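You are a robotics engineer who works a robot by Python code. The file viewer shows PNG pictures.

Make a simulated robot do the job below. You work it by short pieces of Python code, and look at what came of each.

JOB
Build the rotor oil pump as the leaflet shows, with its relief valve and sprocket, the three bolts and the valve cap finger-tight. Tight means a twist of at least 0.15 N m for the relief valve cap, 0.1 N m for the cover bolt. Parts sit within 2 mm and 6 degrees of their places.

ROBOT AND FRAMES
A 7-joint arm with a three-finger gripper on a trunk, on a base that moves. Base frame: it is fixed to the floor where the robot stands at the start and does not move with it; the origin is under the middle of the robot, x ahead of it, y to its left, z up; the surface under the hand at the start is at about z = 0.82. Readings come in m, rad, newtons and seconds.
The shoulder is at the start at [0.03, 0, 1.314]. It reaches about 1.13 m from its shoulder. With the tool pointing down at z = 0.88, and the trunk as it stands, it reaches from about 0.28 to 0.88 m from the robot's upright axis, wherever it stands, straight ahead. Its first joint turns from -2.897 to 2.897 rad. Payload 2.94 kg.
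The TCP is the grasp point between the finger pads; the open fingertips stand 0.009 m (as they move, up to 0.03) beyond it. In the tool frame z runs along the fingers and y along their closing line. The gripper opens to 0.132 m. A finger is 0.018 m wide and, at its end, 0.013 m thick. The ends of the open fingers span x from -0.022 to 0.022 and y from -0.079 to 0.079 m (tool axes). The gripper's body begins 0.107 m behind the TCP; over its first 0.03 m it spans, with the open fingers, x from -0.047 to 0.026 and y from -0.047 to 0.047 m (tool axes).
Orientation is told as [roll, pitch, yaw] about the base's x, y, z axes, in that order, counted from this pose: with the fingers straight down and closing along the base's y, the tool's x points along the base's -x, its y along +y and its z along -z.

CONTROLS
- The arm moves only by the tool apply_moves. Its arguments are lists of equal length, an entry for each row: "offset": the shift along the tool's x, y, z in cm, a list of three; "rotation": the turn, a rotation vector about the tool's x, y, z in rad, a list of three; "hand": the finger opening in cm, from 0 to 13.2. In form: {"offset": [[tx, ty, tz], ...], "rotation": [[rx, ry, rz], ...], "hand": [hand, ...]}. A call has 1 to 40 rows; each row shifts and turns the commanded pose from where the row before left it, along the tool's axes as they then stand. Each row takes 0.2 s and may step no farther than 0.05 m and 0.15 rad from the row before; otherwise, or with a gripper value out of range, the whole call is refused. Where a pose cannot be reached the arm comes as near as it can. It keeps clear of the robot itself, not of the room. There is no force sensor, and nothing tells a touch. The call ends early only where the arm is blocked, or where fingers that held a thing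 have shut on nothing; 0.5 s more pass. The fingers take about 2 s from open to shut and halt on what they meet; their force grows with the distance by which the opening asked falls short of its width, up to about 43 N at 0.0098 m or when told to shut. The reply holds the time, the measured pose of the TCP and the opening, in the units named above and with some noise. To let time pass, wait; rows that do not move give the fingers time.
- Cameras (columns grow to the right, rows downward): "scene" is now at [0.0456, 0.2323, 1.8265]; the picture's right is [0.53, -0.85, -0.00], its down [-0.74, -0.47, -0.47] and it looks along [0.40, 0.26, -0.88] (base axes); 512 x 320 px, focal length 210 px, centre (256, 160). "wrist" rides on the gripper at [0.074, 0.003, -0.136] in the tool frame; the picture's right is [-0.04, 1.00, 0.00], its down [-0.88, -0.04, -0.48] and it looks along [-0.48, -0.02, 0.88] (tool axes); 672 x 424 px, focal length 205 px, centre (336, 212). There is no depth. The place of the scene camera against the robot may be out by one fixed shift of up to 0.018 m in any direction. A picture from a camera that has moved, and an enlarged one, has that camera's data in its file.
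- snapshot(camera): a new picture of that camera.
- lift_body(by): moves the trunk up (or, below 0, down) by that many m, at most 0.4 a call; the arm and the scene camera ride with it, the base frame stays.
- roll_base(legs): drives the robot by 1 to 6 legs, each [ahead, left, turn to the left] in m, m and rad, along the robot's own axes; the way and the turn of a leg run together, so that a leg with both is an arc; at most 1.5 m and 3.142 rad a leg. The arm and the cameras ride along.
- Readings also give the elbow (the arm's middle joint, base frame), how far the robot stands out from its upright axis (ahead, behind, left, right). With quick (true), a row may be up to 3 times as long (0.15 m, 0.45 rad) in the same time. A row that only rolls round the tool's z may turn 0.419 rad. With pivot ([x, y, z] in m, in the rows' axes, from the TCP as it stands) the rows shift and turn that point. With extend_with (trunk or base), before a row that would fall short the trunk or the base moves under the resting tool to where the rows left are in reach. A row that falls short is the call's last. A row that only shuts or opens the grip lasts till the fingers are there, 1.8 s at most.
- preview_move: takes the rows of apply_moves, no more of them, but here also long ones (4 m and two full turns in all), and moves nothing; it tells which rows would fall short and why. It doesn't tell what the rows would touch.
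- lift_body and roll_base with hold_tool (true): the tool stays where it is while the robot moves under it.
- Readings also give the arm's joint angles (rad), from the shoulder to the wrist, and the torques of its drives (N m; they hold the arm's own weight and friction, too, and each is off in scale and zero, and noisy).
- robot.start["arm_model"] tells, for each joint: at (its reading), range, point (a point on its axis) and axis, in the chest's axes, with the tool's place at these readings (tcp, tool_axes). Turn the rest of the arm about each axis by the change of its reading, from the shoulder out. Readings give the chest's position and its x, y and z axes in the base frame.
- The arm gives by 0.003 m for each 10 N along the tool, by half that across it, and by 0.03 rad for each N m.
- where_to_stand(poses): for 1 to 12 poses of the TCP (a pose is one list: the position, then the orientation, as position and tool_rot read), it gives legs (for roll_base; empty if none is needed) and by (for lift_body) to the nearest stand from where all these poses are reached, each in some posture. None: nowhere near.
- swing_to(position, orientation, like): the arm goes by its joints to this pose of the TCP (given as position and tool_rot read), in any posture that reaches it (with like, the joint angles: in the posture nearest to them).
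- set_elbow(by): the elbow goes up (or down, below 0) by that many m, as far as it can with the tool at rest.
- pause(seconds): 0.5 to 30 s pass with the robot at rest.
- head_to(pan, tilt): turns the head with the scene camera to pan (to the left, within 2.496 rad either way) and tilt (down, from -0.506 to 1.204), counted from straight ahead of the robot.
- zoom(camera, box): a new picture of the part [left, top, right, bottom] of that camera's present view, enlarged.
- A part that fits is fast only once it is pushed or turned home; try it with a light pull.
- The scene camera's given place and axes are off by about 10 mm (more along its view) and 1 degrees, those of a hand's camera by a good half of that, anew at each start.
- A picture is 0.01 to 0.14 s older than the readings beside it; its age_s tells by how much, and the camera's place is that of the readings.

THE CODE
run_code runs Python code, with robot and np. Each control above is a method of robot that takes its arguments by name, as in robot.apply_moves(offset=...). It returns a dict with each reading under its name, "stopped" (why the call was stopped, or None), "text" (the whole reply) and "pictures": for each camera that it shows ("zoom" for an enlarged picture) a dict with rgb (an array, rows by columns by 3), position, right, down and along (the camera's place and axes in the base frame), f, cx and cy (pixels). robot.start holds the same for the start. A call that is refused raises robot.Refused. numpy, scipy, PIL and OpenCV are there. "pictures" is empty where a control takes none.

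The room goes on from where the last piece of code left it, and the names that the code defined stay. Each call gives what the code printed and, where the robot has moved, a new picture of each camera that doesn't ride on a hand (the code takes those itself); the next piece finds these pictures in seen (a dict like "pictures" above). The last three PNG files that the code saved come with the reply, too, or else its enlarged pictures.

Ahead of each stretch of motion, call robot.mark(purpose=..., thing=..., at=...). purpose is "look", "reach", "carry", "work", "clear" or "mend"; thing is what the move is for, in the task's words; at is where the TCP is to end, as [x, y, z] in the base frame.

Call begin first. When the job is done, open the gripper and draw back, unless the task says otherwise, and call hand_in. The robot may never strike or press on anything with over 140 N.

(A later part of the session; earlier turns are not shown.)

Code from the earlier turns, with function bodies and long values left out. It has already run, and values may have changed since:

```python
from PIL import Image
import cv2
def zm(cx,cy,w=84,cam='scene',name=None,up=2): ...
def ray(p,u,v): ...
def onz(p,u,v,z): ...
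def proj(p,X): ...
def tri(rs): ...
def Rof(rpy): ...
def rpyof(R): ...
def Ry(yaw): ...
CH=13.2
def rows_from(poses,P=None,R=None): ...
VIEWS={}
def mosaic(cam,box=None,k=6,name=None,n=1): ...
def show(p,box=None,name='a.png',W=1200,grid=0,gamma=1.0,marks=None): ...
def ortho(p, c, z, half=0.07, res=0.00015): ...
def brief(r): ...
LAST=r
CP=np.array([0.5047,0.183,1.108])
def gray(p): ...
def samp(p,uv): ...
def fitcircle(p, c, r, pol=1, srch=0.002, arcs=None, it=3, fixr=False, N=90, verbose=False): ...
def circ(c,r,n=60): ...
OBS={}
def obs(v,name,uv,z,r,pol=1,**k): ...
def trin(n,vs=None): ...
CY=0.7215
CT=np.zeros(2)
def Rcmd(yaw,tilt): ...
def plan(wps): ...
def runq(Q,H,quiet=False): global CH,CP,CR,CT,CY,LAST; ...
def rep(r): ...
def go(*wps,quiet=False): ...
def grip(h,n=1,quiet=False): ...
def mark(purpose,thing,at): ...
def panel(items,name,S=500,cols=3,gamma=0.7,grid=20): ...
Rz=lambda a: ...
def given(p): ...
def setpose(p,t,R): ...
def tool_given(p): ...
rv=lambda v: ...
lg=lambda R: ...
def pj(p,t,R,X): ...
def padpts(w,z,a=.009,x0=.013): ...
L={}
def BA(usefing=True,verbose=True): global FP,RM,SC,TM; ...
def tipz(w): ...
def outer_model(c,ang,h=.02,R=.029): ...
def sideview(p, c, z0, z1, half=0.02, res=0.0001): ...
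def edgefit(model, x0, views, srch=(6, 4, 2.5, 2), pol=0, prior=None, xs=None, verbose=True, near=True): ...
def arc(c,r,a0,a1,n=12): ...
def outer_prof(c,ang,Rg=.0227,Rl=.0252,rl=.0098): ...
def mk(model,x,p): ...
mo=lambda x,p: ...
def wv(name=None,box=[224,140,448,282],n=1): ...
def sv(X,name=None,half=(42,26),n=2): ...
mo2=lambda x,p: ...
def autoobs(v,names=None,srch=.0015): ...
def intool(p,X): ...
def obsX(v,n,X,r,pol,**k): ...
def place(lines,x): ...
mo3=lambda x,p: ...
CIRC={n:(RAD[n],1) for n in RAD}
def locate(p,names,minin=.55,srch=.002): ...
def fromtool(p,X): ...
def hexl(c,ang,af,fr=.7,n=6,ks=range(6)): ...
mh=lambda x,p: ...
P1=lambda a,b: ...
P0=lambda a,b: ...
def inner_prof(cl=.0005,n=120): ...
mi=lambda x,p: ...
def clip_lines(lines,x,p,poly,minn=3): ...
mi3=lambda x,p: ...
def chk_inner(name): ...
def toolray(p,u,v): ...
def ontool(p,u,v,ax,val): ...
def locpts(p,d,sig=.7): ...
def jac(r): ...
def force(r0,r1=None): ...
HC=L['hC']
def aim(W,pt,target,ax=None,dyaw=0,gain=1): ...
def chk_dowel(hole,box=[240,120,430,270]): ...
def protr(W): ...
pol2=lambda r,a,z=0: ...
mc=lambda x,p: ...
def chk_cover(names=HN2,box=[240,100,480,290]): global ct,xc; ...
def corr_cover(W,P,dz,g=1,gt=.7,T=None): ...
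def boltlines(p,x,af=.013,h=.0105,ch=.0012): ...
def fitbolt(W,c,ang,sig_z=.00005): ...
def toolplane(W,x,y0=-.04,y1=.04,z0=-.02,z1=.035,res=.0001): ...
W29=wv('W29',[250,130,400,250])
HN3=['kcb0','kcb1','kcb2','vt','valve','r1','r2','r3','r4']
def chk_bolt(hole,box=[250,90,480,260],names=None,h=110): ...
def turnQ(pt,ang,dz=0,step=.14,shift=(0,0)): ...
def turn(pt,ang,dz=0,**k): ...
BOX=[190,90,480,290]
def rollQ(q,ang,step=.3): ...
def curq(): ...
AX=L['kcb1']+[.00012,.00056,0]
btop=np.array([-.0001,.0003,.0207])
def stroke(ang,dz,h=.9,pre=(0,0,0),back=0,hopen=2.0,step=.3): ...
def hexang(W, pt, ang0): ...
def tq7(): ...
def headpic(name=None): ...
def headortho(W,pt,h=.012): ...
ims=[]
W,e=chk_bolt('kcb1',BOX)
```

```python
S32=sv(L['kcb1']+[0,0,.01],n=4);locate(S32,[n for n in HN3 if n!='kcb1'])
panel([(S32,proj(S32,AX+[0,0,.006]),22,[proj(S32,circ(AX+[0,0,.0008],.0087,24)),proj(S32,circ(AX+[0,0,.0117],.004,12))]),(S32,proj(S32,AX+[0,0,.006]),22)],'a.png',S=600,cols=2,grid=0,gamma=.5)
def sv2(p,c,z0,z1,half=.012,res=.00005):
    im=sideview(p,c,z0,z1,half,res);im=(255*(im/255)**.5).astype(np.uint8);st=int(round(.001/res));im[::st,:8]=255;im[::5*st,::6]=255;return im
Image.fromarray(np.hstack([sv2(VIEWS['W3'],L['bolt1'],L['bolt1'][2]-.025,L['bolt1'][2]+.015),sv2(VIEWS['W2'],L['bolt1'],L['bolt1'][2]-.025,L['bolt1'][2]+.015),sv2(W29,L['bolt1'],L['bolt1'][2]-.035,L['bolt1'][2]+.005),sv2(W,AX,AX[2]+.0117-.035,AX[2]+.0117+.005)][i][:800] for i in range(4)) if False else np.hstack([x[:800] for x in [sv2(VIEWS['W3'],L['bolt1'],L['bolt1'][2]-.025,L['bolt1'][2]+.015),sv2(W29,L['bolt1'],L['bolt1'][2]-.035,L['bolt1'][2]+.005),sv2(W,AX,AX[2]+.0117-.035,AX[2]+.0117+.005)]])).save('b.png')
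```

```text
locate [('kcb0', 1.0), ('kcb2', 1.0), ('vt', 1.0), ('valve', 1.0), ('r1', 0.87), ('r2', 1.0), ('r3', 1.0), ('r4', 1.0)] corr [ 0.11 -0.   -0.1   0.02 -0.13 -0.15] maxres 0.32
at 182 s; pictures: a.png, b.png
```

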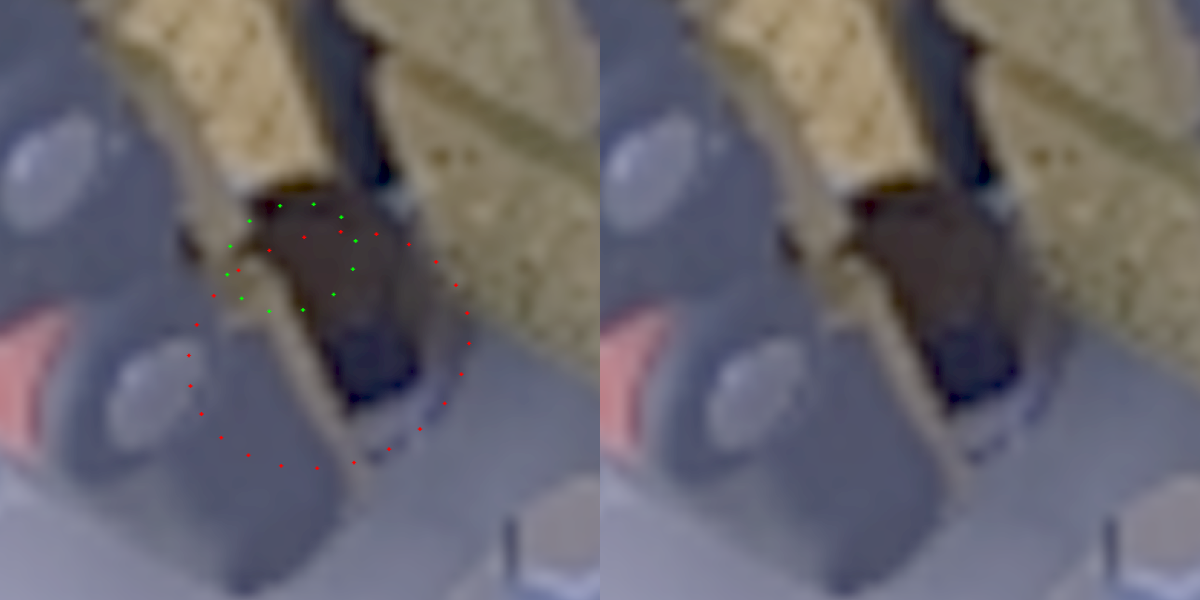

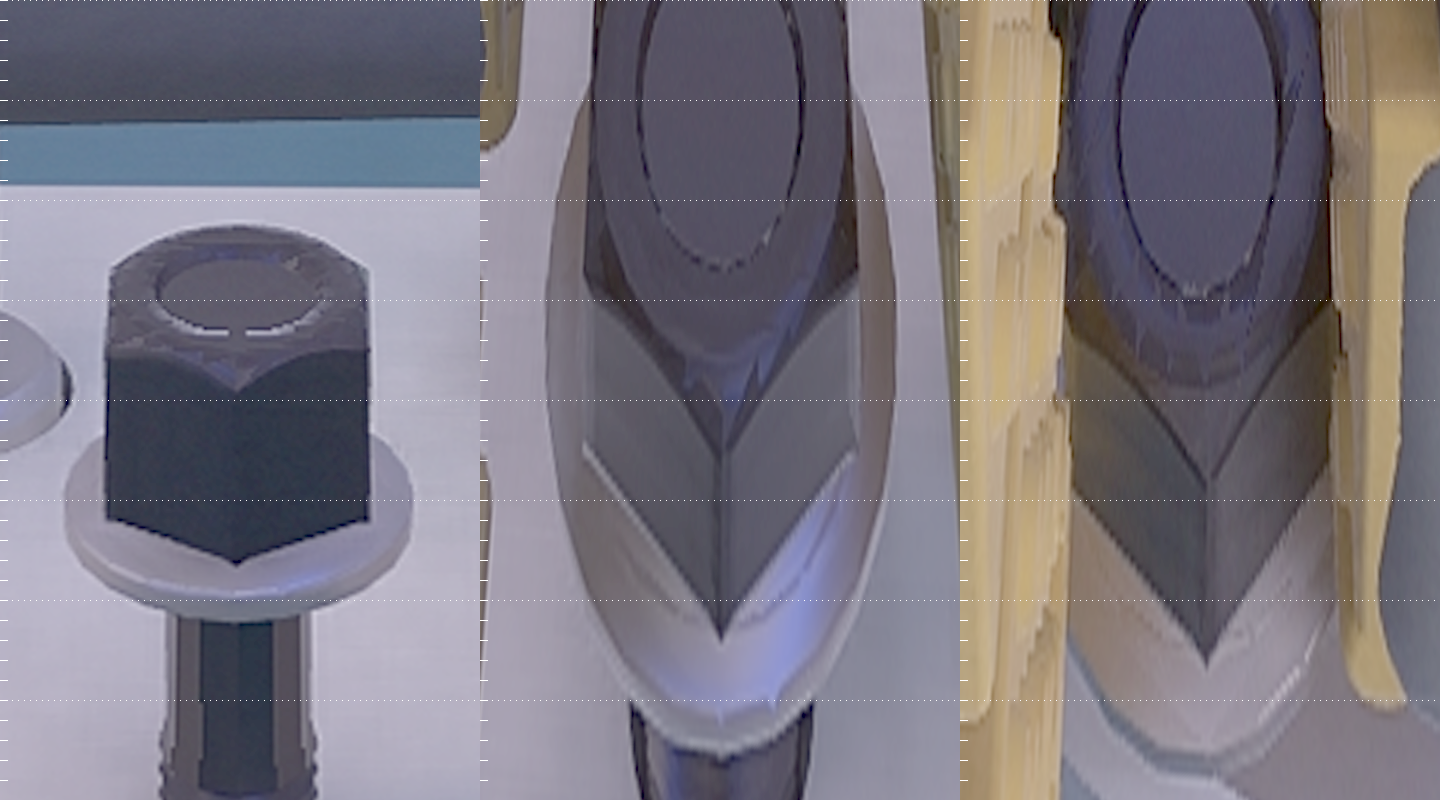

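```python
ims=[]
for i in range(6):
    stroke(-np.radians(28),-.00008,back=np.radians(180) if i==0 else 0,step=.2,pre=[.0001,.0003,0] if i==0 else [0,0,0]);Wh=headpic();ims.append(headortho(Wh,btop))
    if tq7()>.02 or abs(LAST['width']-.0129)>.0007: break
W,e=chk_bolt('kcb1',BOX)
Image.fromarray(np.hstack(ims)).save('a.png')
```

```text
t 186.7 cmd [0.4375 0.5263 0.9207] 0.733 dpos mm [-1.2 -0.  -0.1] drot mrad [-8. -5.  1.] w 0.013 tq [-3.14, -29.79, -23.31, -10.15, 0.79, -0.27, -0.08] j7 0.166
t 187.8 cmd [0.4375 0.5263 0.9206] 0.244 dpos mm [-1.2 -0.2  0.1] drot mrad [-7. -2.  5.] w 0.013 tq [-1.93, -32.17, -24.22, -10.28, 0.56, -0.42, -0.06] j7 0.649
t 189.0 cmd [0.4375 0.5263 0.9206] -0.244 dpos mm [-1.7 -0.   2.2] drot mrad [-6. -1. -2.] w 0.0126 tq [-0.29, -30.43, -24.07, -11.24, 0.1, -1.09, -0.06] j7 1.134
t 190.0 cmd [0.4375 0.5263 0.9205] -0.733 dpos mm [-1.5  0.3  2.3] drot mrad [-4.  4.  4.] w 0.0126 tq [-0.44, -30.62, -23.98, -11.08, 0.08, -1.07, -0.09] j7 1.609
t 191.2 cmd [0.4375 0.5263 0.9204] -1.222 dpos mm [-2.7  0.4  1. ] drot mrad [-6.  1.  4.] w 0.0126 tq [2.44, -29.76, -24.05, -11.78, -0.45, -1.0, 0.05] j7 2.108
pic tool [0.4363 0.5275 0.9219] -cmd [-1.17  1.16  1.49] [-6.2 -1.5  3.1] tilt [-3.2 -2.5  3.1]
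locate [('kcb2', 1.0), ('vt', 1.0), ('valve', 1.0)] corr [-1.6  -0.   -0.2   0.05 -0.01 -0.42] maxres 0.11
  tool [0.4347 0.5275 0.9217] -cmd [-2.77  1.15  1.28] tilt [-3.1 -2.6  2.6]
tip off [ -0.24   1.08 -28.92] top off [-0.34  1.2  11.68] force [-4.4  0.4  3.2]
at 191 s; pictures: scene, b.png, a.png
```

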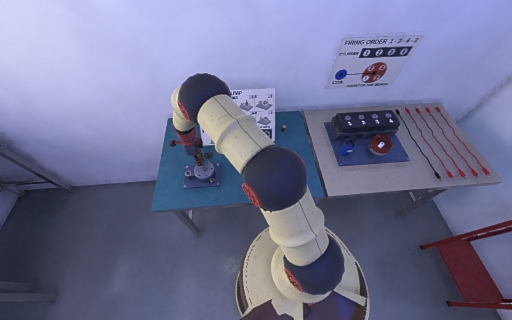

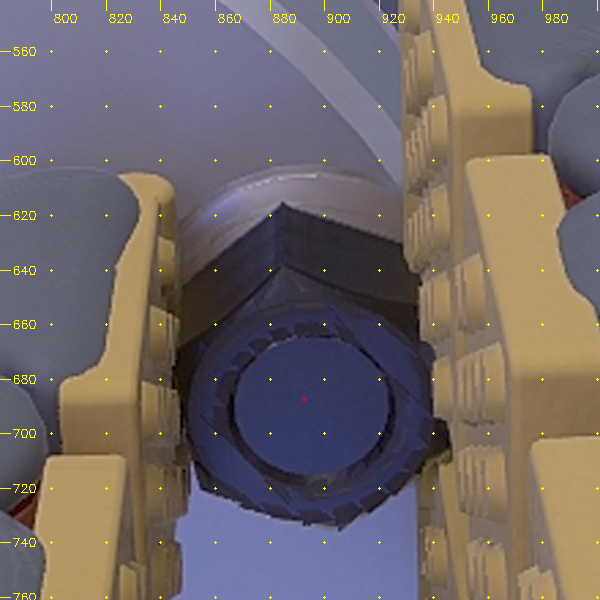

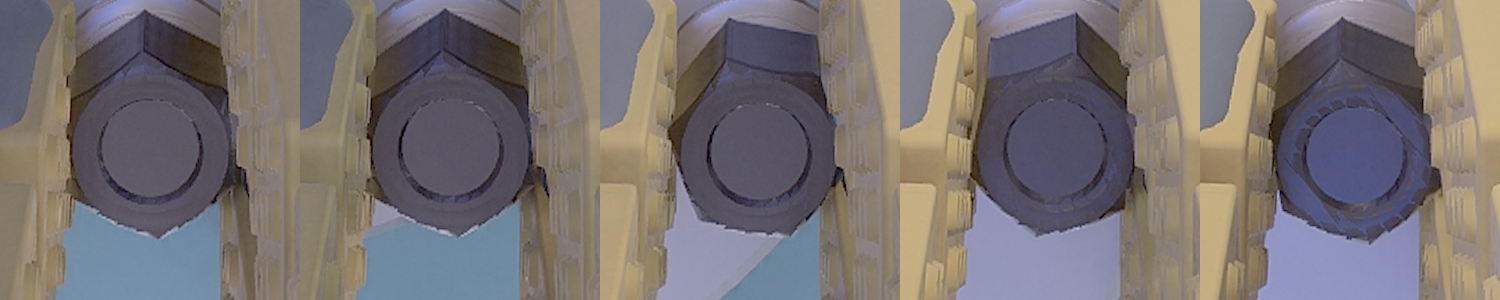

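```python
ims=[]
for i in range(3):
    stroke(-np.radians(8),0,h=.2,step=.1,pre=[-.0002,.0002,.0004] if i==0 else [0,0,0]);Wh=headpic();ims.append(headortho(Wh,btop))
    if tq7()>.15: break
Image.fromarray(np.hstack(ims)).save('a.png')
```

```text
t 192.8 cmd [0.4373 0.5265 0.9208] -1.361 dpos mm [-2.5  0.4  0.6] drot mrad [-10.   6.   8.] w 0.0125 tq [0.41, -30.0, -23.98, -11.46, 0.17, -0.85, 0.27] j7 2.241
at 193 s; pictures: scene, a.png
```

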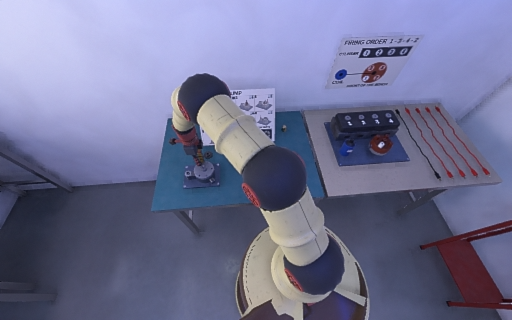

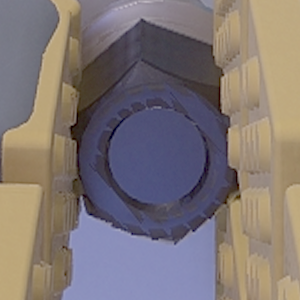

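```python
mark('clear','cover bolt',[CP[0],CP[1],.962])
grip(1.9,1,quiet=True)
B=L['bolt2'];yw=np.radians(76.9);gp=np.array([.002,0,.0214]);T=B-Ry(yw)@gp
Q,H=plan([dict(p=[CP[0],CP[1],.963],v=.06),dict(p=[T[0],T[1],.955],yaw=yw,tilt=[.004,-.002],v=.16,w=.54,ov=.1),dict(p=[T[0],T[1],.902],v=.05,ov=.5)])
mark('reach','cover bolt',T);runq(Q,[1.9 if q[1]>.5 else 2.2 for q in Q])
W33=wv('W33',[250,110,420,260])
show(W33,name='a.png',gamma=.7,W=1020,grid=50,marks=[proj(W33,np.array(list(L.values())))])
```

```text
t 201.2 cmd [0.5907 0.1642 0.902 ] 1.342 dpos mm [-2.6 -0.6  0. ] drot mrad [-1.  1. -2.] w 0.0218 tq [-0.91, -28.62, -22.73, -8.97, 0.04, -0.32, -0.04] j7 -1.101
pic tool [0.5881 0.1654 0.9033] -cmd [-2.61  1.22  1.34] [-1.3 -0.6  0.5] tilt [ 2.7 -2.6  0.5]
at 201 s; pictures: scene, a.png
```

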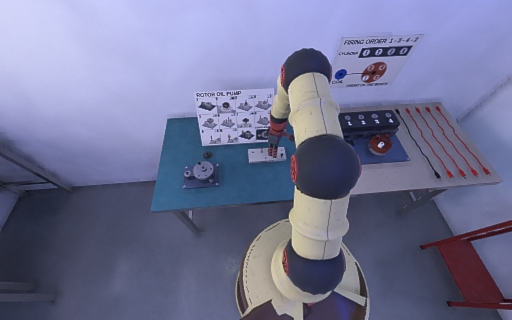

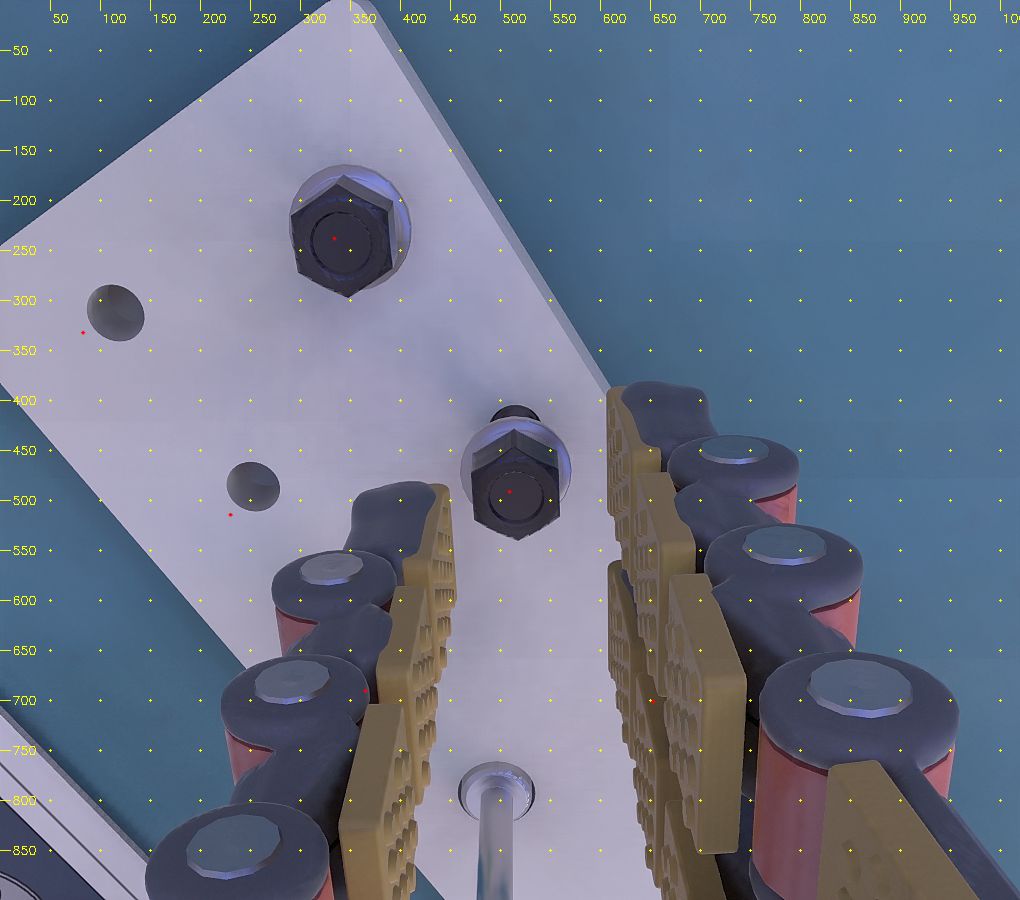

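```python
locpts(W33,dict(bolt2=(516,495.5),bolt3=(341,242)))
for n,a,b in[('rA',(253,487),(214,563)),('rB',(115,313),(29,571))]:
    f=obs('W33',n,a,.8325,.0045);g=obs('W28',n,b,.8325,.0045);print(trin(n));L[n]=f['c'];CIRC[n]=(f['r'],1);OBS.pop(('W33',n));OBS.pop(('W28',n))
go(dict(aim(W33,gp,B),v=.03))
W34=wv('W34',[250,110,420,260]);locate(W34,['rA','rB']);print(intool(W34,B)*1e3)
panel([(W34,proj(W34,L[n]),h,[proj(W34,L[n])]) for n,h in[('bolt3',80),('bolt2',110)]],'a.png',S=700,cols=2,grid=20)
```

```text
corr [ 0.79 -0.62 -0.45 -0.05 -0.07 -0.02] res [-0.3 -0.2  0.1  0.1]
  tool [0.5889 0.1648 0.9029] -cmd [-1.82  0.6   0.89] tilt [ 2.6 -2.6  0.5]
W33 rA [253.4 486.9] [0.6374 0.1602 0.8325] 4.66 1.0 0.07
W28 rA [216.2 563.3] [0.6374 0.1598 0.8325] 4.64 0.72 0.11
(array([0.637 , 0.1599, 0.8332]), [np.float64(0.0001122539551662295), np.float64(0.00011225395516598543)])
W33 rB [115.7 313.4] [0.648  0.1256 0.8325] 4.66 1.0 0.07
W28 rB [ 28.2 571.5] [0.648  0.1252 0.8325] 4.65 1.0 0.08
(array([0.6476, 0.1254, 0.8332]), [np.float64(0.00012873814625903335), np.float64(0.000128738146259025)])
t 202.3 cmd [0.5925 0.1635 0.8825] 1.342 dpos mm [-0.9  0.6  0.8] drot mrad [-1.  1. -2.] w 0.0218 tq [-1.11, -28.83, -22.6, -8.66, -0.01, -0.43, -0.04] j7 -1.105
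pic tool [0.5909 0.1636 0.8833] -cmd [-1.52  0.09  0.85] [-1.1  0.9 -0.3] tilt [ 2.9 -1.1 -0.3]
locate [('rA', 1.0), ('rB', 1.0)] corr [ 0.96  0.43 -0.45 -0.03 -0.11  0.23] maxres 0.13
  tool [0.5919 0.1641 0.8829] -cmd [-0.55  0.52  0.4 ] tilt [ 2.8 -1.2 -0.1]
[ 2.2053  1.2222 20.9127]
at 202 s; pictures: scene, a.png
```

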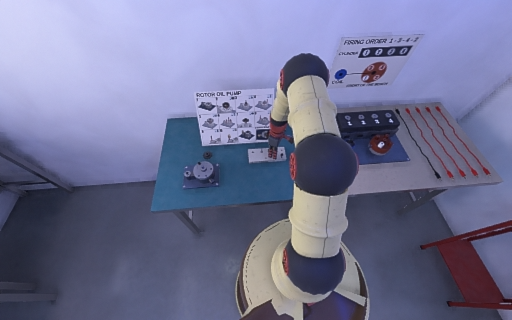

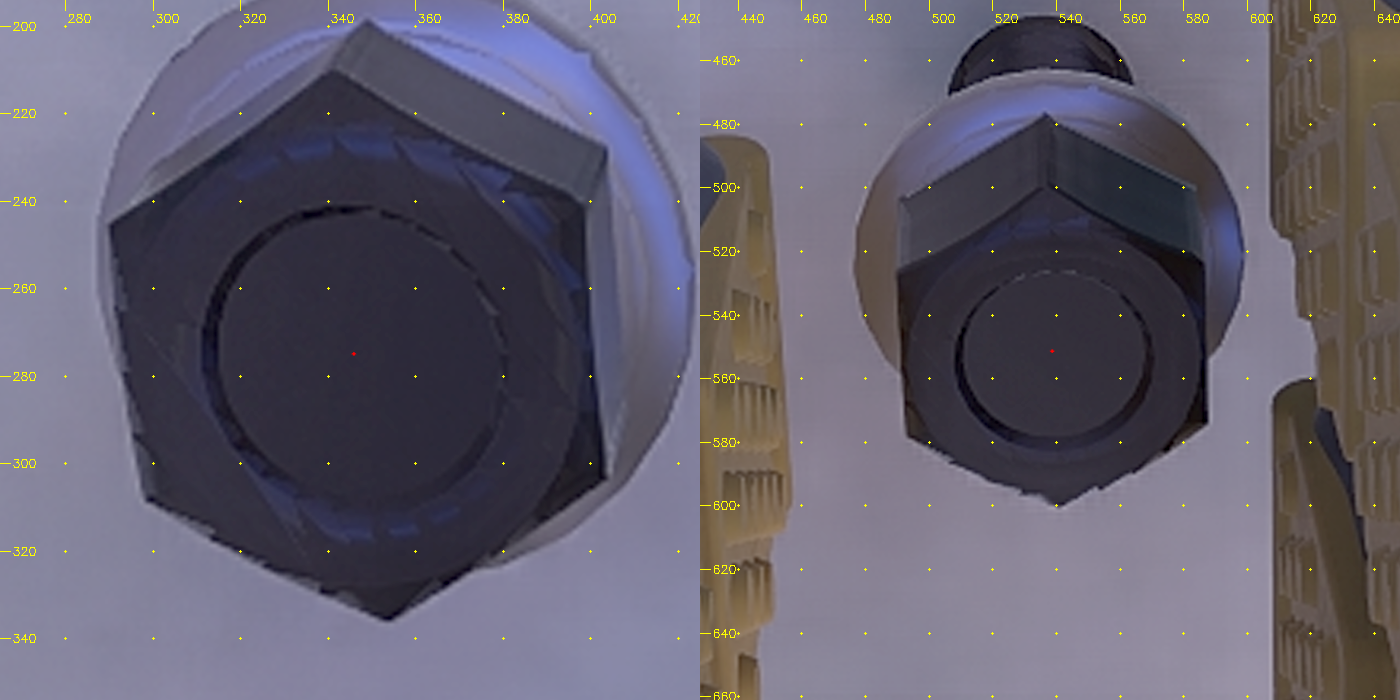

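```python
q=np.r_[CP+Ry(CY)@[0,.0009,-.0005],CY,CT];runq([q,q,q],[CH,.8,.8])
W35=wv('W35',[250,110,420,260]);locate(W35,['rA','rB']);bt=intool(W35,B);print(bt*1e3)
panel([(W35,proj(W35,L[n]),h,[proj(W35,L[n])]) for n,h in[('bolt3',80),('bolt2',110)]],'a.png',S=700,cols=2,grid=20)
```

```text
t 203.6 cmd [0.5916 0.1638 0.883 ] 1.342 dpos mm [-1.3  0.9  1.1] drot mrad [-1.  3. -2.] w 0.0129 tq [-0.73, -28.87, -22.5, -9.0, 0.0, -0.41, -0.06] j7 -1.105
pic tool [0.5914 0.1651 0.8836] -cmd [-0.16  1.36  0.6 ] [ 0.1  3.2 -0.1] tilt [ 4.1  1.2 -0.1]
locate [('rA', 1.0), ('rB', 1.0)] corr [-0.34 -0.41  0.26 -0.19 -0.03  0.28] maxres 0.13
  tool [0.5911 0.1647 0.8838] -cmd [-0.5   0.95  0.86] tilt [3.9 1.2 0.2]
[ 2.6484  0.2222 21.8698]
at 204 s; pictures: scene, a.png
```

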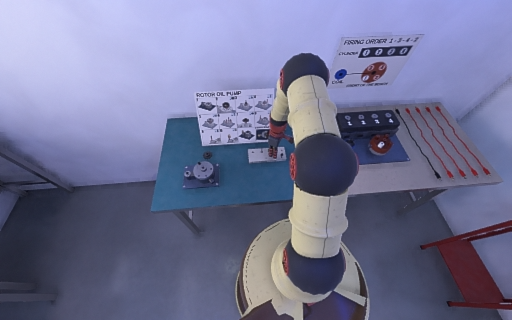

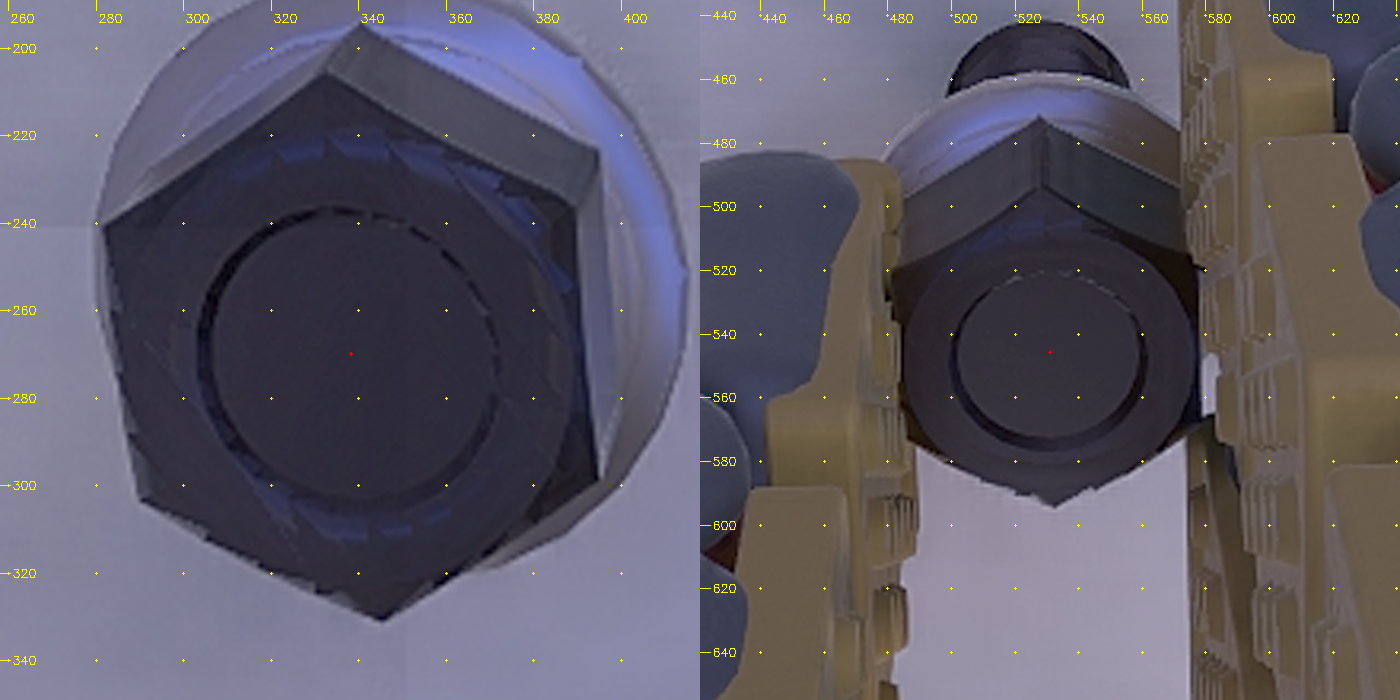

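```python
btop=ontool(W35,530.7,546.5,2,bt[2]);btip=btop+[0,0,.0406]
yw=np.radians(175);T=L['kcb2']-Ry(yw)@[btop[0],btop[1],0]+[.001,0,0]
mark('carry','cover bolt',[T[0],T[1],.927])
go(dict(p=[CP[0],CP[1],.903],v=.04),dict(p=[CP[0],CP[1],.995],v=.09,ov=.2),dict(p=[T[0],T[1],.995],yaw=yw,tilt=[.004,-.001],v=.16,w=.54,ov=.7),dict(p=[T[0],T[1],.958],v=.04,ov=.15))
W36=wv('W36',[190,90,480,290]);locate(W36,HN3,minin=.75)
show(W36,name='a.png',gamma=.7,W=900)
panel([(W36,proj(W36,fromtool(W36,btop+[0,0,.018])),110,[proj(W36,fromtool(W36,btop)),proj(W36,circ(fromtool(W36,btip),.0038,24))])],'b.png',S=800,cols=1,grid=20);print((fromtool(W36,btip)-L['kcb2'])*1e3)
```

```text
t 209.3 cmd [0.3676 0.5065 0.958 ] 3.054 dpos mm [-2.2  1.8 -1.2] drot mrad [-5. -2. -0.] w 0.0129 tq [-0.58, -28.22, -23.39, -10.26, -0.1, -0.35, -0.02] j7 -2.094
pic tool [0.3661 0.508  0.9573] -cmd [-1.58  1.54 -0.74] [-6.7 -0.5  1. ] tilt [-2.7 -1.5  1. ]
locate [('kcb0', 1.0), ('kcb1', 0.94), ('vt', 1.0), ('valve', 1.0), ('r1', 0.83), ('r3', 0.97), ('r4', 1.0)] corr [ 0.12  0.39 -0.12  1.23  1.18 -2.05] maxres 2.4
  tool [0.3662 0.5084 0.9571] -cmd [-1.46  1.92 -0.86] tilt [-1.4 -0.3 -1. ]
[-0.4435  1.8314  5.3061]
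at 209 s; pictures: scene, a.png, b.png
```

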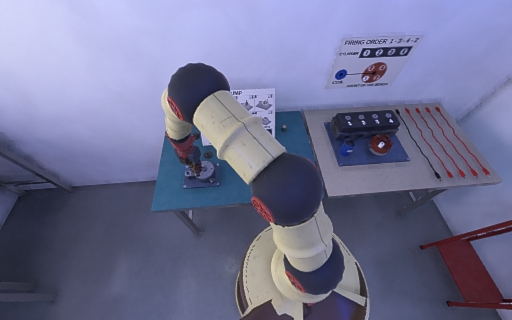

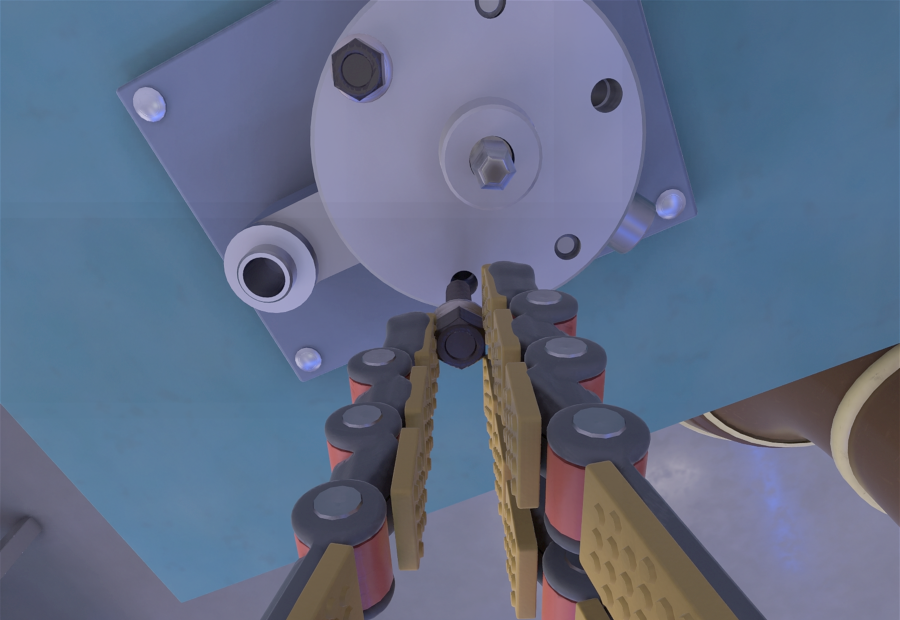

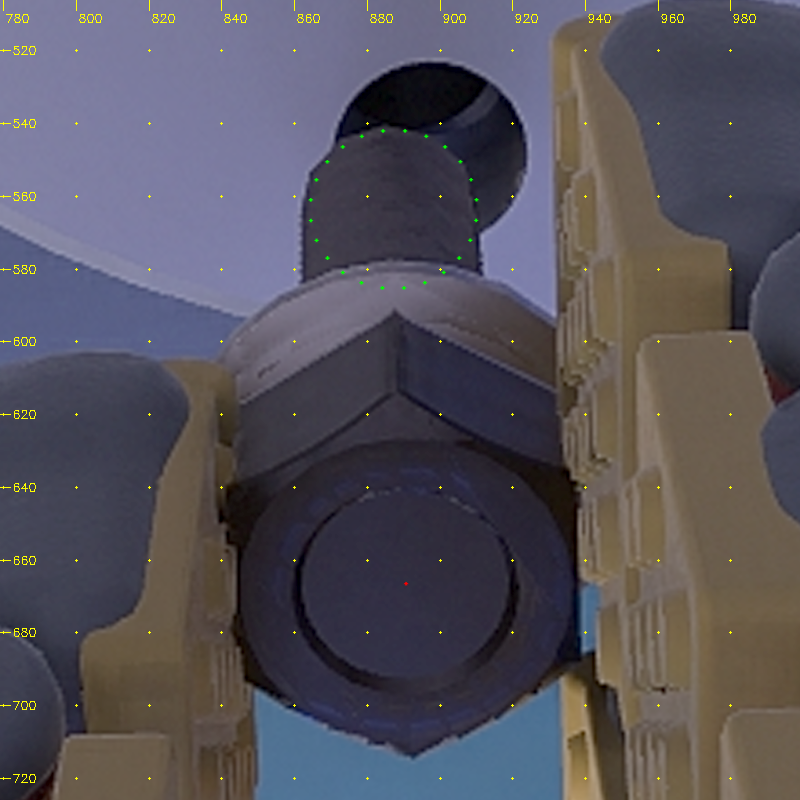

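```python
HN3=['kcb0','kcb2','kcd1','kcd2','vt','valve','r1','r2','r3','r4'];locate(W36,HN3,minin=.75)
go(dict(aim(W36,btip,L['kcb2']+[0,.0003,.0015]),T=.7));rfree=LAST;W,e=chk_bolt('kcb2',BOX)
if np.linalg.norm(e[:2])<.0012:
    p0=CP+np.r_[([0,.0002]-e[:2])*.8,0];go(dict(p=p0-[0,0,.001],T=.5),dict(p=p0-[0,0,.011],v=.014,ov=.15));W,e=chk_bolt('kcb2',BOX)
    if e[2]<-.008:
        go(dict(p=CP+np.r_[([.0001,.00055]-e[:2])*.6,-.0255-e[2]],v=.014));W,e=chk_bolt('kcb2',BOX)
```

```text
locate [('kcb0', 1.0), ('kcd2', 1.0), ('vt', 1.0), ('valve', 1.0), ('r1', 0.83), ('r3', 0.98), ('r4', 1.0)] corr [ 0.03  0.43 -0.1   0.86  0.53 -1.88] maxres 0.5
  tool [0.3661 0.5084 0.9572] -cmd [-1.55  1.97 -0.84] tilt [-1.8 -1.  -0.9]
t 210.4 cmd [0.3681 0.5049 0.9542] 3.054 dpos mm [-2.1  1.3 -0.2] drot mrad [-6. -2. -0.] w 0.0129 tq [-0.79, -28.5, -23.5, -10.37, -0.03, -0.47, -0.09] j7 -2.096
pic tool [0.3667 0.5063 0.9528] -cmd [-1.48  1.42 -1.34] [-5.9 -1.1 -0.7] tilt [-1.9 -2.1 -0.6]
locate [('kcb0', 1.0), ('kcd2', 1.0), ('vt', 1.0), ('valve', 1.0), ('r1', 0.79), ('r3', 0.87), ('r4', 1.0)] corr [ 0.15  0.21  0.86 -0.59  1.22 -0.43] maxres 0.48
  tool [0.3668 0.5065 0.9537] -cmd [-1.33  1.62 -0.48] tilt [-2.4 -0.9 -1.1]
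tip off [ 0.21 -0.08  1.86] top off [ 0.18  0.02 42.46] force [-0. -0. -0.]
t 211.9 cmd [0.368  0.5051 0.9432] 3.054 dpos mm [-1.1  0.9  0.2] drot mrad [-5. -2. -0.] w 0.0129 tq [-1.2, -28.86, -22.96, -9.69, 0.01, -0.49, -0.07] j7 -2.096
pic tool [0.3654 0.5051 0.9437] -cmd [-2.52 -0.07  0.51] [-6.6 -0.3 -1.2] tilt [-2.6 -1.3 -1.2]
locate [('kcb0', 1.0), ('kcd2', 1.0), ('vt', 1.0), ('valve', 1.0), ('r1', 0.84), ('r3', 0.94), ('r4', 1.0)] corr [ 1.45  1.36 -0.41  0.4   0.45 -0.08] maxres 0.6
  tool [0.3669 0.5064 0.9433] -cmd [-1.06  1.29  0.09] tilt [-2.2 -0.9 -1.2]
tip off [ 0.31 -0.18 -8.56] top off [ 0.28 -0.09 32.04] force [ 0.6 -0.   0.5]
t 213.5 cmd [0.3678 0.5056 0.9262] 3.054 dpos mm [-1.4 -0.2  1.6] drot mrad [-5. -1. -2.] w 0.0129 tq [-0.34, -28.42, -22.5, -8.65, -0.16, -0.1, -0.07] j7 -2.098
pic tool [0.3653 0.5076 0.928 ] -cmd [-2.49  2.    1.75] [-6.3 -0.3 -0.6] tilt [-2.3 -1.3 -0.6]
locate [('kcb0', 1.0), ('kcd2', 1.0), ('vt', 1.0), ('valve', 1.0), ('r1', 0.77), ('r3', 0.96), ('r4', 1.0)] corr [ 1.55 -0.57 -0.97  0.56  1.12 -0.66] maxres 0.54
  tool [0.3669 0.507  0.927 ] -cmd [-0.94  1.43  0.78] tilt [-1.7 -0.2 -1.3]
tip off [  0.26   0.43 -24.82] top off [ 0.26  0.5  15.78] force [0.4 2.1 0.1]
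at 214 s; pictures: scene, b.png
```

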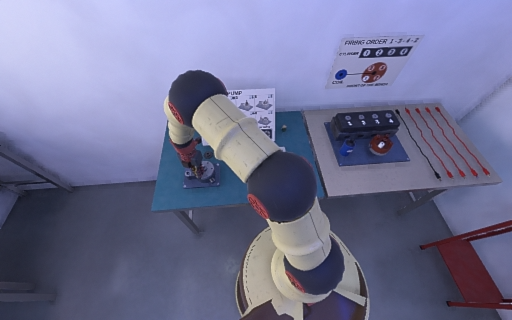

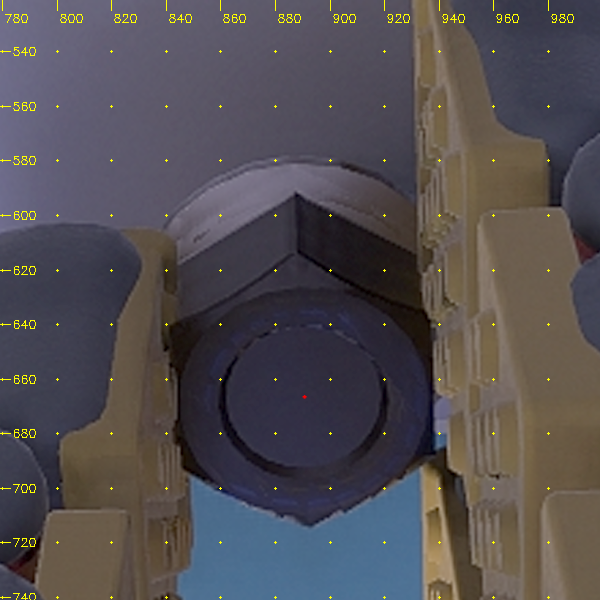

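```python
mark('work','cover bolt',CP-[0,0,.005])
Q=[q-np.array([0,0,.0008,0,0,0]) for q in turnQ(btop,-np.pi,-.0006)];runq(Q,[CH]*len(Q));W,e=chk_bolt('kcb2',BOX)
top=(fromtool(W,btop)-L['kcb2'])[2]
if top<.0155:
    AX=L['kcb2']+[.00012,.00056,0];OFF=np.array([-.0012,.0007,.0002])
    btop=np.array([.0001,.0003,.021]);btip=btop+[0,0,.0406]
    y1=CY+np.pi;P1_=AX+[0,0,top]-Ry(y1)@btop-OFF
    q0=curq();qa=np.r_[P1_,CY+.2,.004,-.001]
    Q=[q0]+[q0+(qa-q0)*f for f in(.4,1)]+rollQ(qa,y1-qa[3],.36)
    runq(Q,[2.0]*len(Q));rfree=LAST
    W,e=chk_bolt('kcb2',BOX)
```

```text
t 218.8 cmd [0.3729 0.505  0.9248] -0.087 dpos mm [-1.9  0.3  1.4] drot mrad [-1. -3.  0.] w 0.0129 tq [-3.51, -27.23, -21.52, -8.01, 0.53, 0.17, -0.09] j7 1.049
pic tool [0.3724 0.5075 0.9256] -cmd [-0.52  2.54  0.76] [-0.5 -4.4 -0.6] tilt [-4.5 -3.4 -0.6]
locate [('kcd1', 0.84), ('vt', 1.0), ('valve', 1.0), ('r1', 0.98), ('r3', 0.98), ('r4', 1.0)] corr [-0.84 -1.13  0.63 -1.57  0.25  0.26] maxres 0.41
  tool [0.3716 0.5064 0.9262] -cmd [-1.36  1.4   1.38] tilt [-6.  -3.1 -0.4]
tip off [  0.07   0.31 -25.62] top off [-0.05  0.56 14.98] force [ 5.1 -0.2  1.1]
t 222.3 cmd [0.3704 0.5062 0.9251] 3.054 dpos mm [-3.4  1.4  0.4] drot mrad [-1.  4.  2.] w 0.02 tq [-0.04, -29.02, -23.33, -9.7, 0.08, -0.4, -0.06] j7 -2.11
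pic tool [0.3678 0.5078 0.9246] -cmd [-2.61  1.58 -0.56] [1.2 1.4 1.6] tilt [5.2 0.4 1.6]
locate [('kcb0', 1.0), ('vt', 1.0), ('valve', 1.0), ('r3', 0.82), ('r4', 1.0)] corr [-0.04  0.15  0.6  -0.91  1.21 -0.76] maxres 0.53
  tool [0.3677 0.508  0.9252] -cmd [-2.66  1.72  0.04] tilt [4.3 1.6 0.8]
tip off [ -1.43   1.85 -25.79] top off [-1.37  1.67 14.81] force [-0. -0. -0.]
at 222 s; pictures: scene, b.png
```

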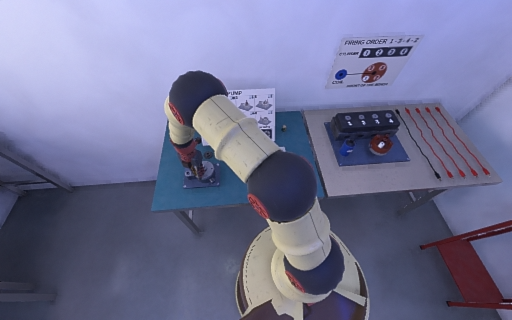

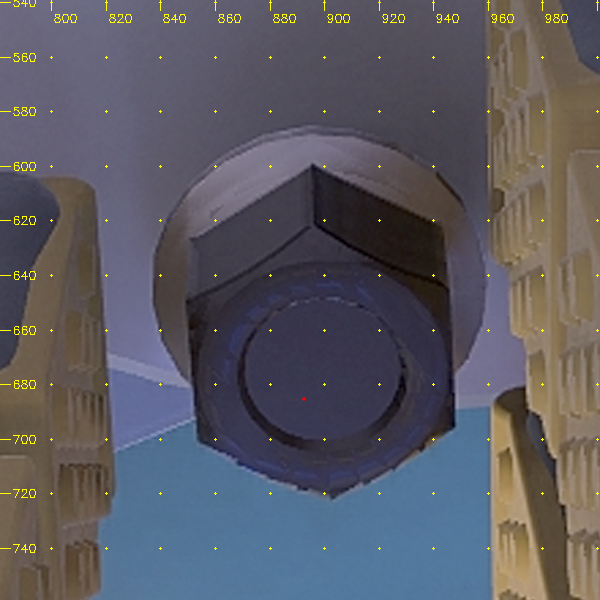

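```python
ims=[]
for i in range(3):
    stroke(-np.pi,-.0006,pre=[.0006,-.0004,0] if i==0 else [0,0,0],back=0 if i==0 else np.pi)
    W,e=chk_bolt('kcb2',[230,120,480,280]);ims.append(headortho(W,btop))
    if np.abs(force(rfree)).max()>8: break
Image.fromarray(np.hstack(ims)).save('a.png')
```

```text
t 226.3 cmd [0.371  0.5058 0.9245] -0.087 dpos mm [-1.1 -0.2  0.1] drot mrad [-3. -0. -5.] w 0.0132 tq [-3.47, -27.79, -23.17, -10.22, 0.55, -0.92, -0.09] j7 1.045
pic tool [0.3706 0.5063 0.9239] -cmd [-0.38  0.46 -0.65] [-6.5 -1.2 -1.7] tilt [-2.5 -2.2 -1.7]
locate [('kcd1', 0.84), ('vt', 1.0), ('valve', 1.0), ('r1', 0.96), ('r4', 1.0)] corr [-1.13  0.23  1.14 -0.52 -0.83  3.35] maxres 0.39
  tool [0.3695 0.5065 0.925 ] -cmd [-1.51  0.69  0.48] tilt [-3.  -3.1  1.6]
tip off [  0.45   0.58 -25.94] top off [ 0.33  0.7  14.66] force [ 2.5 -4.3  3. ]
t 232.7 cmd [0.371  0.5058 0.9239] -0.087 dpos mm [-2.2  1.2  2. ] drot mrad [-11.  -4.  -4.] w 0.0132 tq [-3.99, -29.65, -23.5, -10.13, 0.87, -0.7, -0.22] j7 1.059
pic tool [0.3684 0.5081 0.9242] -cmd [-2.58  2.27  0.29] [-7.9 -4.3 -3.1] tilt [-3.9 -5.3 -3.1]
locate [('kcd1', 0.84), ('vt', 1.0), ('valve', 1.0), ('r1', 0.98), ('r4', 1.0)] corr [ 0.89 -1.56  0.16 -1.34 -0.95  0.44] maxres 0.26
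  tool [0.3693 0.5066 0.9244] -cmd [-1.68  0.72  0.45] tilt [-5.2 -6.2 -2.6]
tip off [  0.47   0.47 -26.58] top off [ 0.22  0.68 14.02] force [ 4.6 -4.4  0.3]
t 239.3 cmd [0.371  0.5058 0.9233] -0.087 dpos mm [-1.  -0.1  0.3] drot mrad [-5. -3. -3.] w 0.0132 tq [-3.44, -29.56, -23.81, -10.92, 0.75, -0.82, -0.17] j7 1.054
pic tool [0.3701 0.5065 0.9236] -cmd [-0.89  0.66  0.26] [-6.4 -4.1 -2. ] tilt [-2.4 -5.1 -1.9]
locate [('kcd1', 0.83), ('vt', 1.0), ('valve', 1.0), ('r1', 1.0), ('r4', 1.0)] corr [-0.8  -0.09  0.11 -0.57 -0.74  0.95] maxres 0.29
  tool [0.3693 0.5064 0.9237] -cmd [-1.69  0.57  0.37] tilt [-3.  -5.9 -1. ]
tip off [  0.44   0.47 -27.25] top off [ 0.21  0.59 13.35] force [ 3.4 -4.5  0.3]
at 239 s; pictures: scene, b.png, a.png
```

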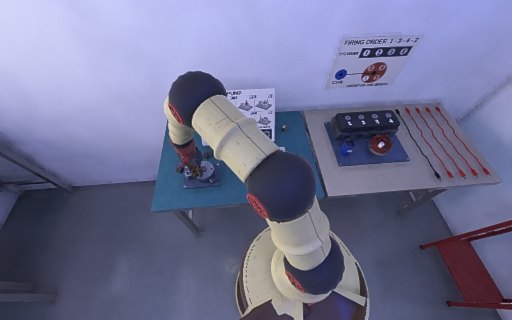

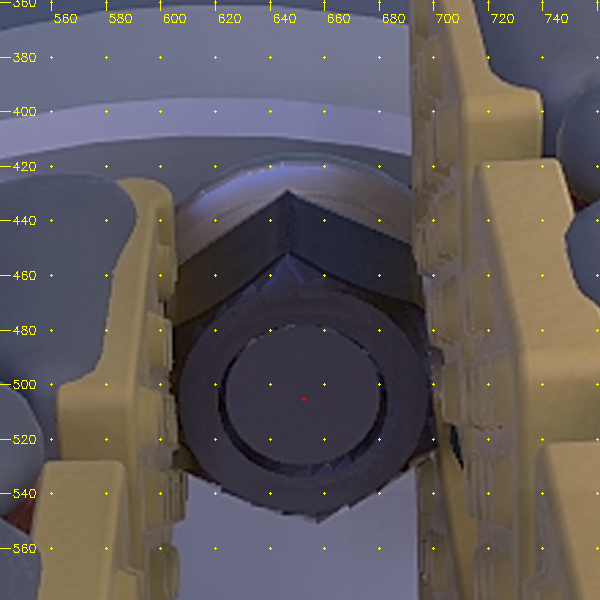

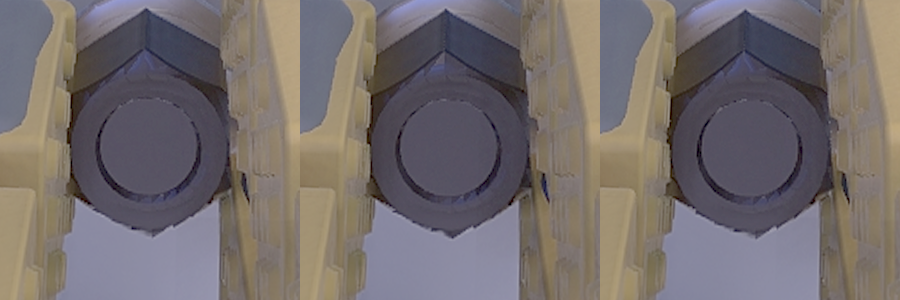

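```python
ims=[]
for i in range(3):
    stroke(-np.pi,-.0006,pre=[.0004,-.0003,0] if i==0 else [0,0,0],back=np.pi)
    ims.append(headortho(headpic(),btop))
stroke(-np.radians(160),-.0005,h=.3,back=np.pi);ims.append(headortho(headpic(),btop))
for i in range(5):
    if tq7()>.13: break
    stroke(-np.radians(10),0,h=.3,step=.1);ims.append(headortho(headpic(),btop))
W,e=chk_bolt('kcb2',[230,120,480,280])
Image.fromarray(np.hstack(ims[-6:])).save('a.png')
```

```text
t 246.2 cmd [0.3714 0.5055 0.9227] -0.087 dpos mm [-1.5  0.3  0.4] drot mrad [-5. -3. -3.] w 0.0132 tq [-2.48, -29.34, -23.05, -9.96, 0.64, -0.52, -0.13] j7 1.054
t 253.1 cmd [0.3714 0.5055 0.9221] -0.087 dpos mm [-1.   0.8  0.4] drot mrad [-4. -2.  3.] w 0.0132 tq [-1.05, -28.56, -23.8, -10.61, 0.31, -0.8, -0.13] j7 1.042
t 259.7 cmd [0.3714 0.5055 0.9215] -0.087 dpos mm [-2.7  0.1  1.5] drot mrad [-9. -2.  2.] w 0.0119 tq [-0.44, -30.07, -24.84, -11.34, 0.05, -1.16, -0.05] j7 1.045
t 266.1 cmd [0.3714 0.5055 0.921 ] 0.262 dpos mm [-1.9 -0.1 -0.3] drot mrad [-5.  2. -1.] w 0.0114 tq [-1.97, -28.89, -23.99, -10.98, 0.26, -0.94, -0.28] j7 0.689
t 267.3 cmd [0.3714 0.5055 0.921 ] 0.087 dpos mm [-2.  -0.1 -0.3] drot mrad [-8.  1. -2.] w 0.0114 tq [-2.45, -29.31, -24.32, -10.94, 0.19, -1.15, -0.02] j7 0.867
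t 268.1 cmd [0.3714 0.5055 0.921 ] -0.087 dpos mm [-2.1 -0.1 -0.3] drot mrad [-8.  2.  5.] w 0.0114 tq [-2.68, -28.77, -24.23, -11.62, 0.39, -1.01, -0.02] j7 1.035
t 269.0 cmd [0.3714 0.5055 0.921 ] -0.262 dpos mm [-2.1 -0.1 -0.3] drot mrad [-3.  4.  7.] w 0.0114 tq [-0.55, -29.82, -24.82, -10.84, 0.11, -0.95, -0.06] j7 1.197
t 269.8 cmd [0.3714 0.5055 0.921 ] -0.436 dpos mm [-2.3 -0.  -0.3] drot mrad [-8.  4. 17.] w 0.0114 tq [0.09, -30.06, -24.06, -11.36, 0.33, -1.23, 0.24] j7 1.37
pic tool [0.3698 0.5063 0.9209] -cmd [-1.62  0.74 -0.19] [-6.1  4.3 15.3] tilt [-2.1  3.3 15.3]
locate [('vt', 1.0), ('valve', 1.0), ('r1', 0.97), ('r4', 1.0)] corr [-1.06  0.    0.49 -1.47 -1.48  1.56] maxres 0.26
  tool [0.3687 0.5063 0.9213] -cmd [-2.68  0.74  0.31] tilt [-3.6  1.9 16.9]
tip off [ -0.52   0.3  -29.62] top off [-0.44  0.45 10.98] force [-1.  -3.   1.2]
at 270 s; pictures: scene, b.png, a.png
```

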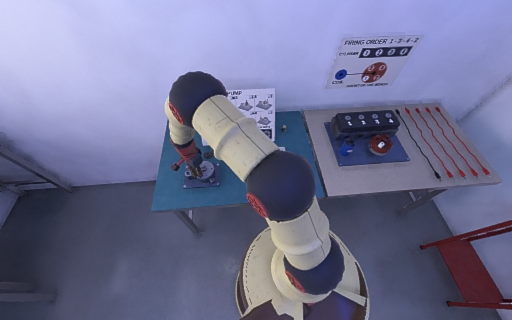

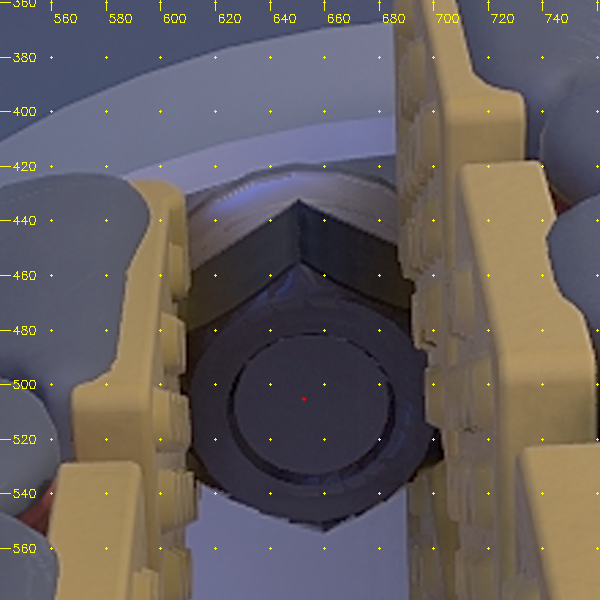

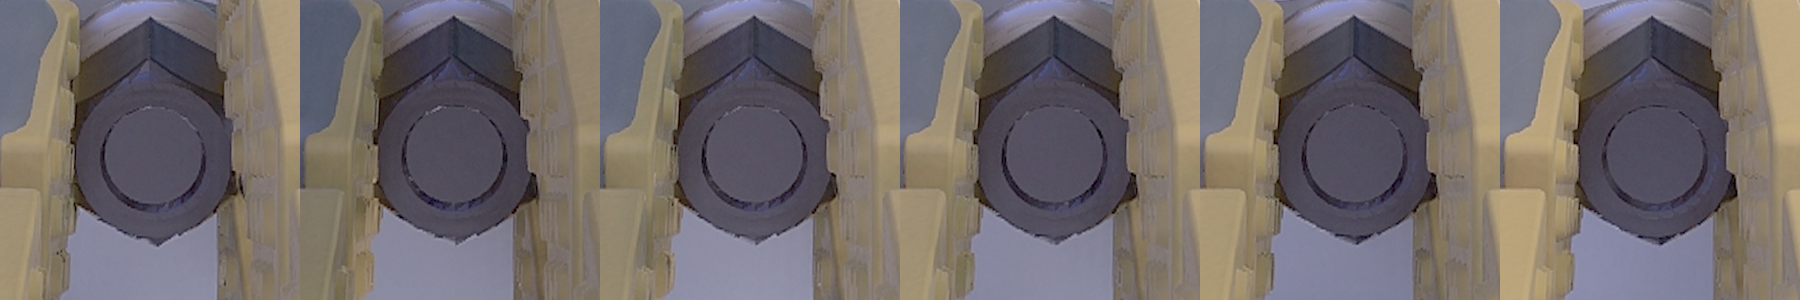

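```python
mark('clear','cover bolt',[CP[0],CP[1],.965])
grip(1.9,1,quiet=True)
B=L['bolt3'];yw=np.radians(76.9);gp=np.array([-.0065,0,.0214]);T=B-Ry(yw)@gp+[.001,-.0005,0]
Q,H=plan([dict(p=[CP[0],CP[1],.968],v=.06),dict(p=[T[0],T[1],.962],yaw=yw,tilt=[.003,-.001],v=.16,w=.54,ov=.1),dict(p=[T[0],T[1],.902],v=.05,ov=.5)])
mark('reach','cover bolt',T);runq(Q,[1.9 if q[1]>.48 else 2.2 for q in Q])
W37=wv('W37',[250,130,420,270]);locate(W37,['rA','rB']);print(intool(W37,B)*1e3)
show(W37,name='a.png',gamma=.7,W=1020,grid=50,marks=[proj(W37,np.array(list(L.values())))])
p=sv(HC+[0,0,.02]);locate(p,['vt','valve','r1','r2','r3','r4']);panel([(p,proj(p,HC+[0,0,.015]),75,[proj(p,np.array([L[n] for n in('kcb0','kcd1','kcd2','kcc')]))])],'b.png',S=800,cols=1,grid=0)
```

```text
t 276.7 cmd [0.6027 0.1133 0.902 ] 1.342 dpos mm [-0.5  2.3  1. ] drot mrad [1. 0. 1.] w 0.0216 tq [-1.15, -29.04, -22.76, -9.09, -0.08, -0.44, -0.05] j7 -1.192
pic tool [0.6021 0.1143 0.9021] -cmd [-0.61  0.97  0.05] [-1.1  0.3  3.2] tilt [ 1.9 -0.7  3.2]
locate [('rB', 0.6)] corr [ 0.24  1.11  0.52  0.23 -0.11  0.13] maxres 0.04
  tool [0.6024 0.1154 0.9026] -cmd [-0.37  2.08  0.58] tilt [ 2.2 -0.8  3.3]
[-4.7248  0.2488 40.5705]
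locate [('vt', 1.0), ('valve', 1.0), ('r1', 0.87), ('r2', 1.0), ('r3', 1.0), ('r4', 1.0)] corr [ 0.07  0.01 -0.02 -0.05 -0.14 -0.03] maxres 0.12
at 277 s; pictures: scene, a.png, b.png
```

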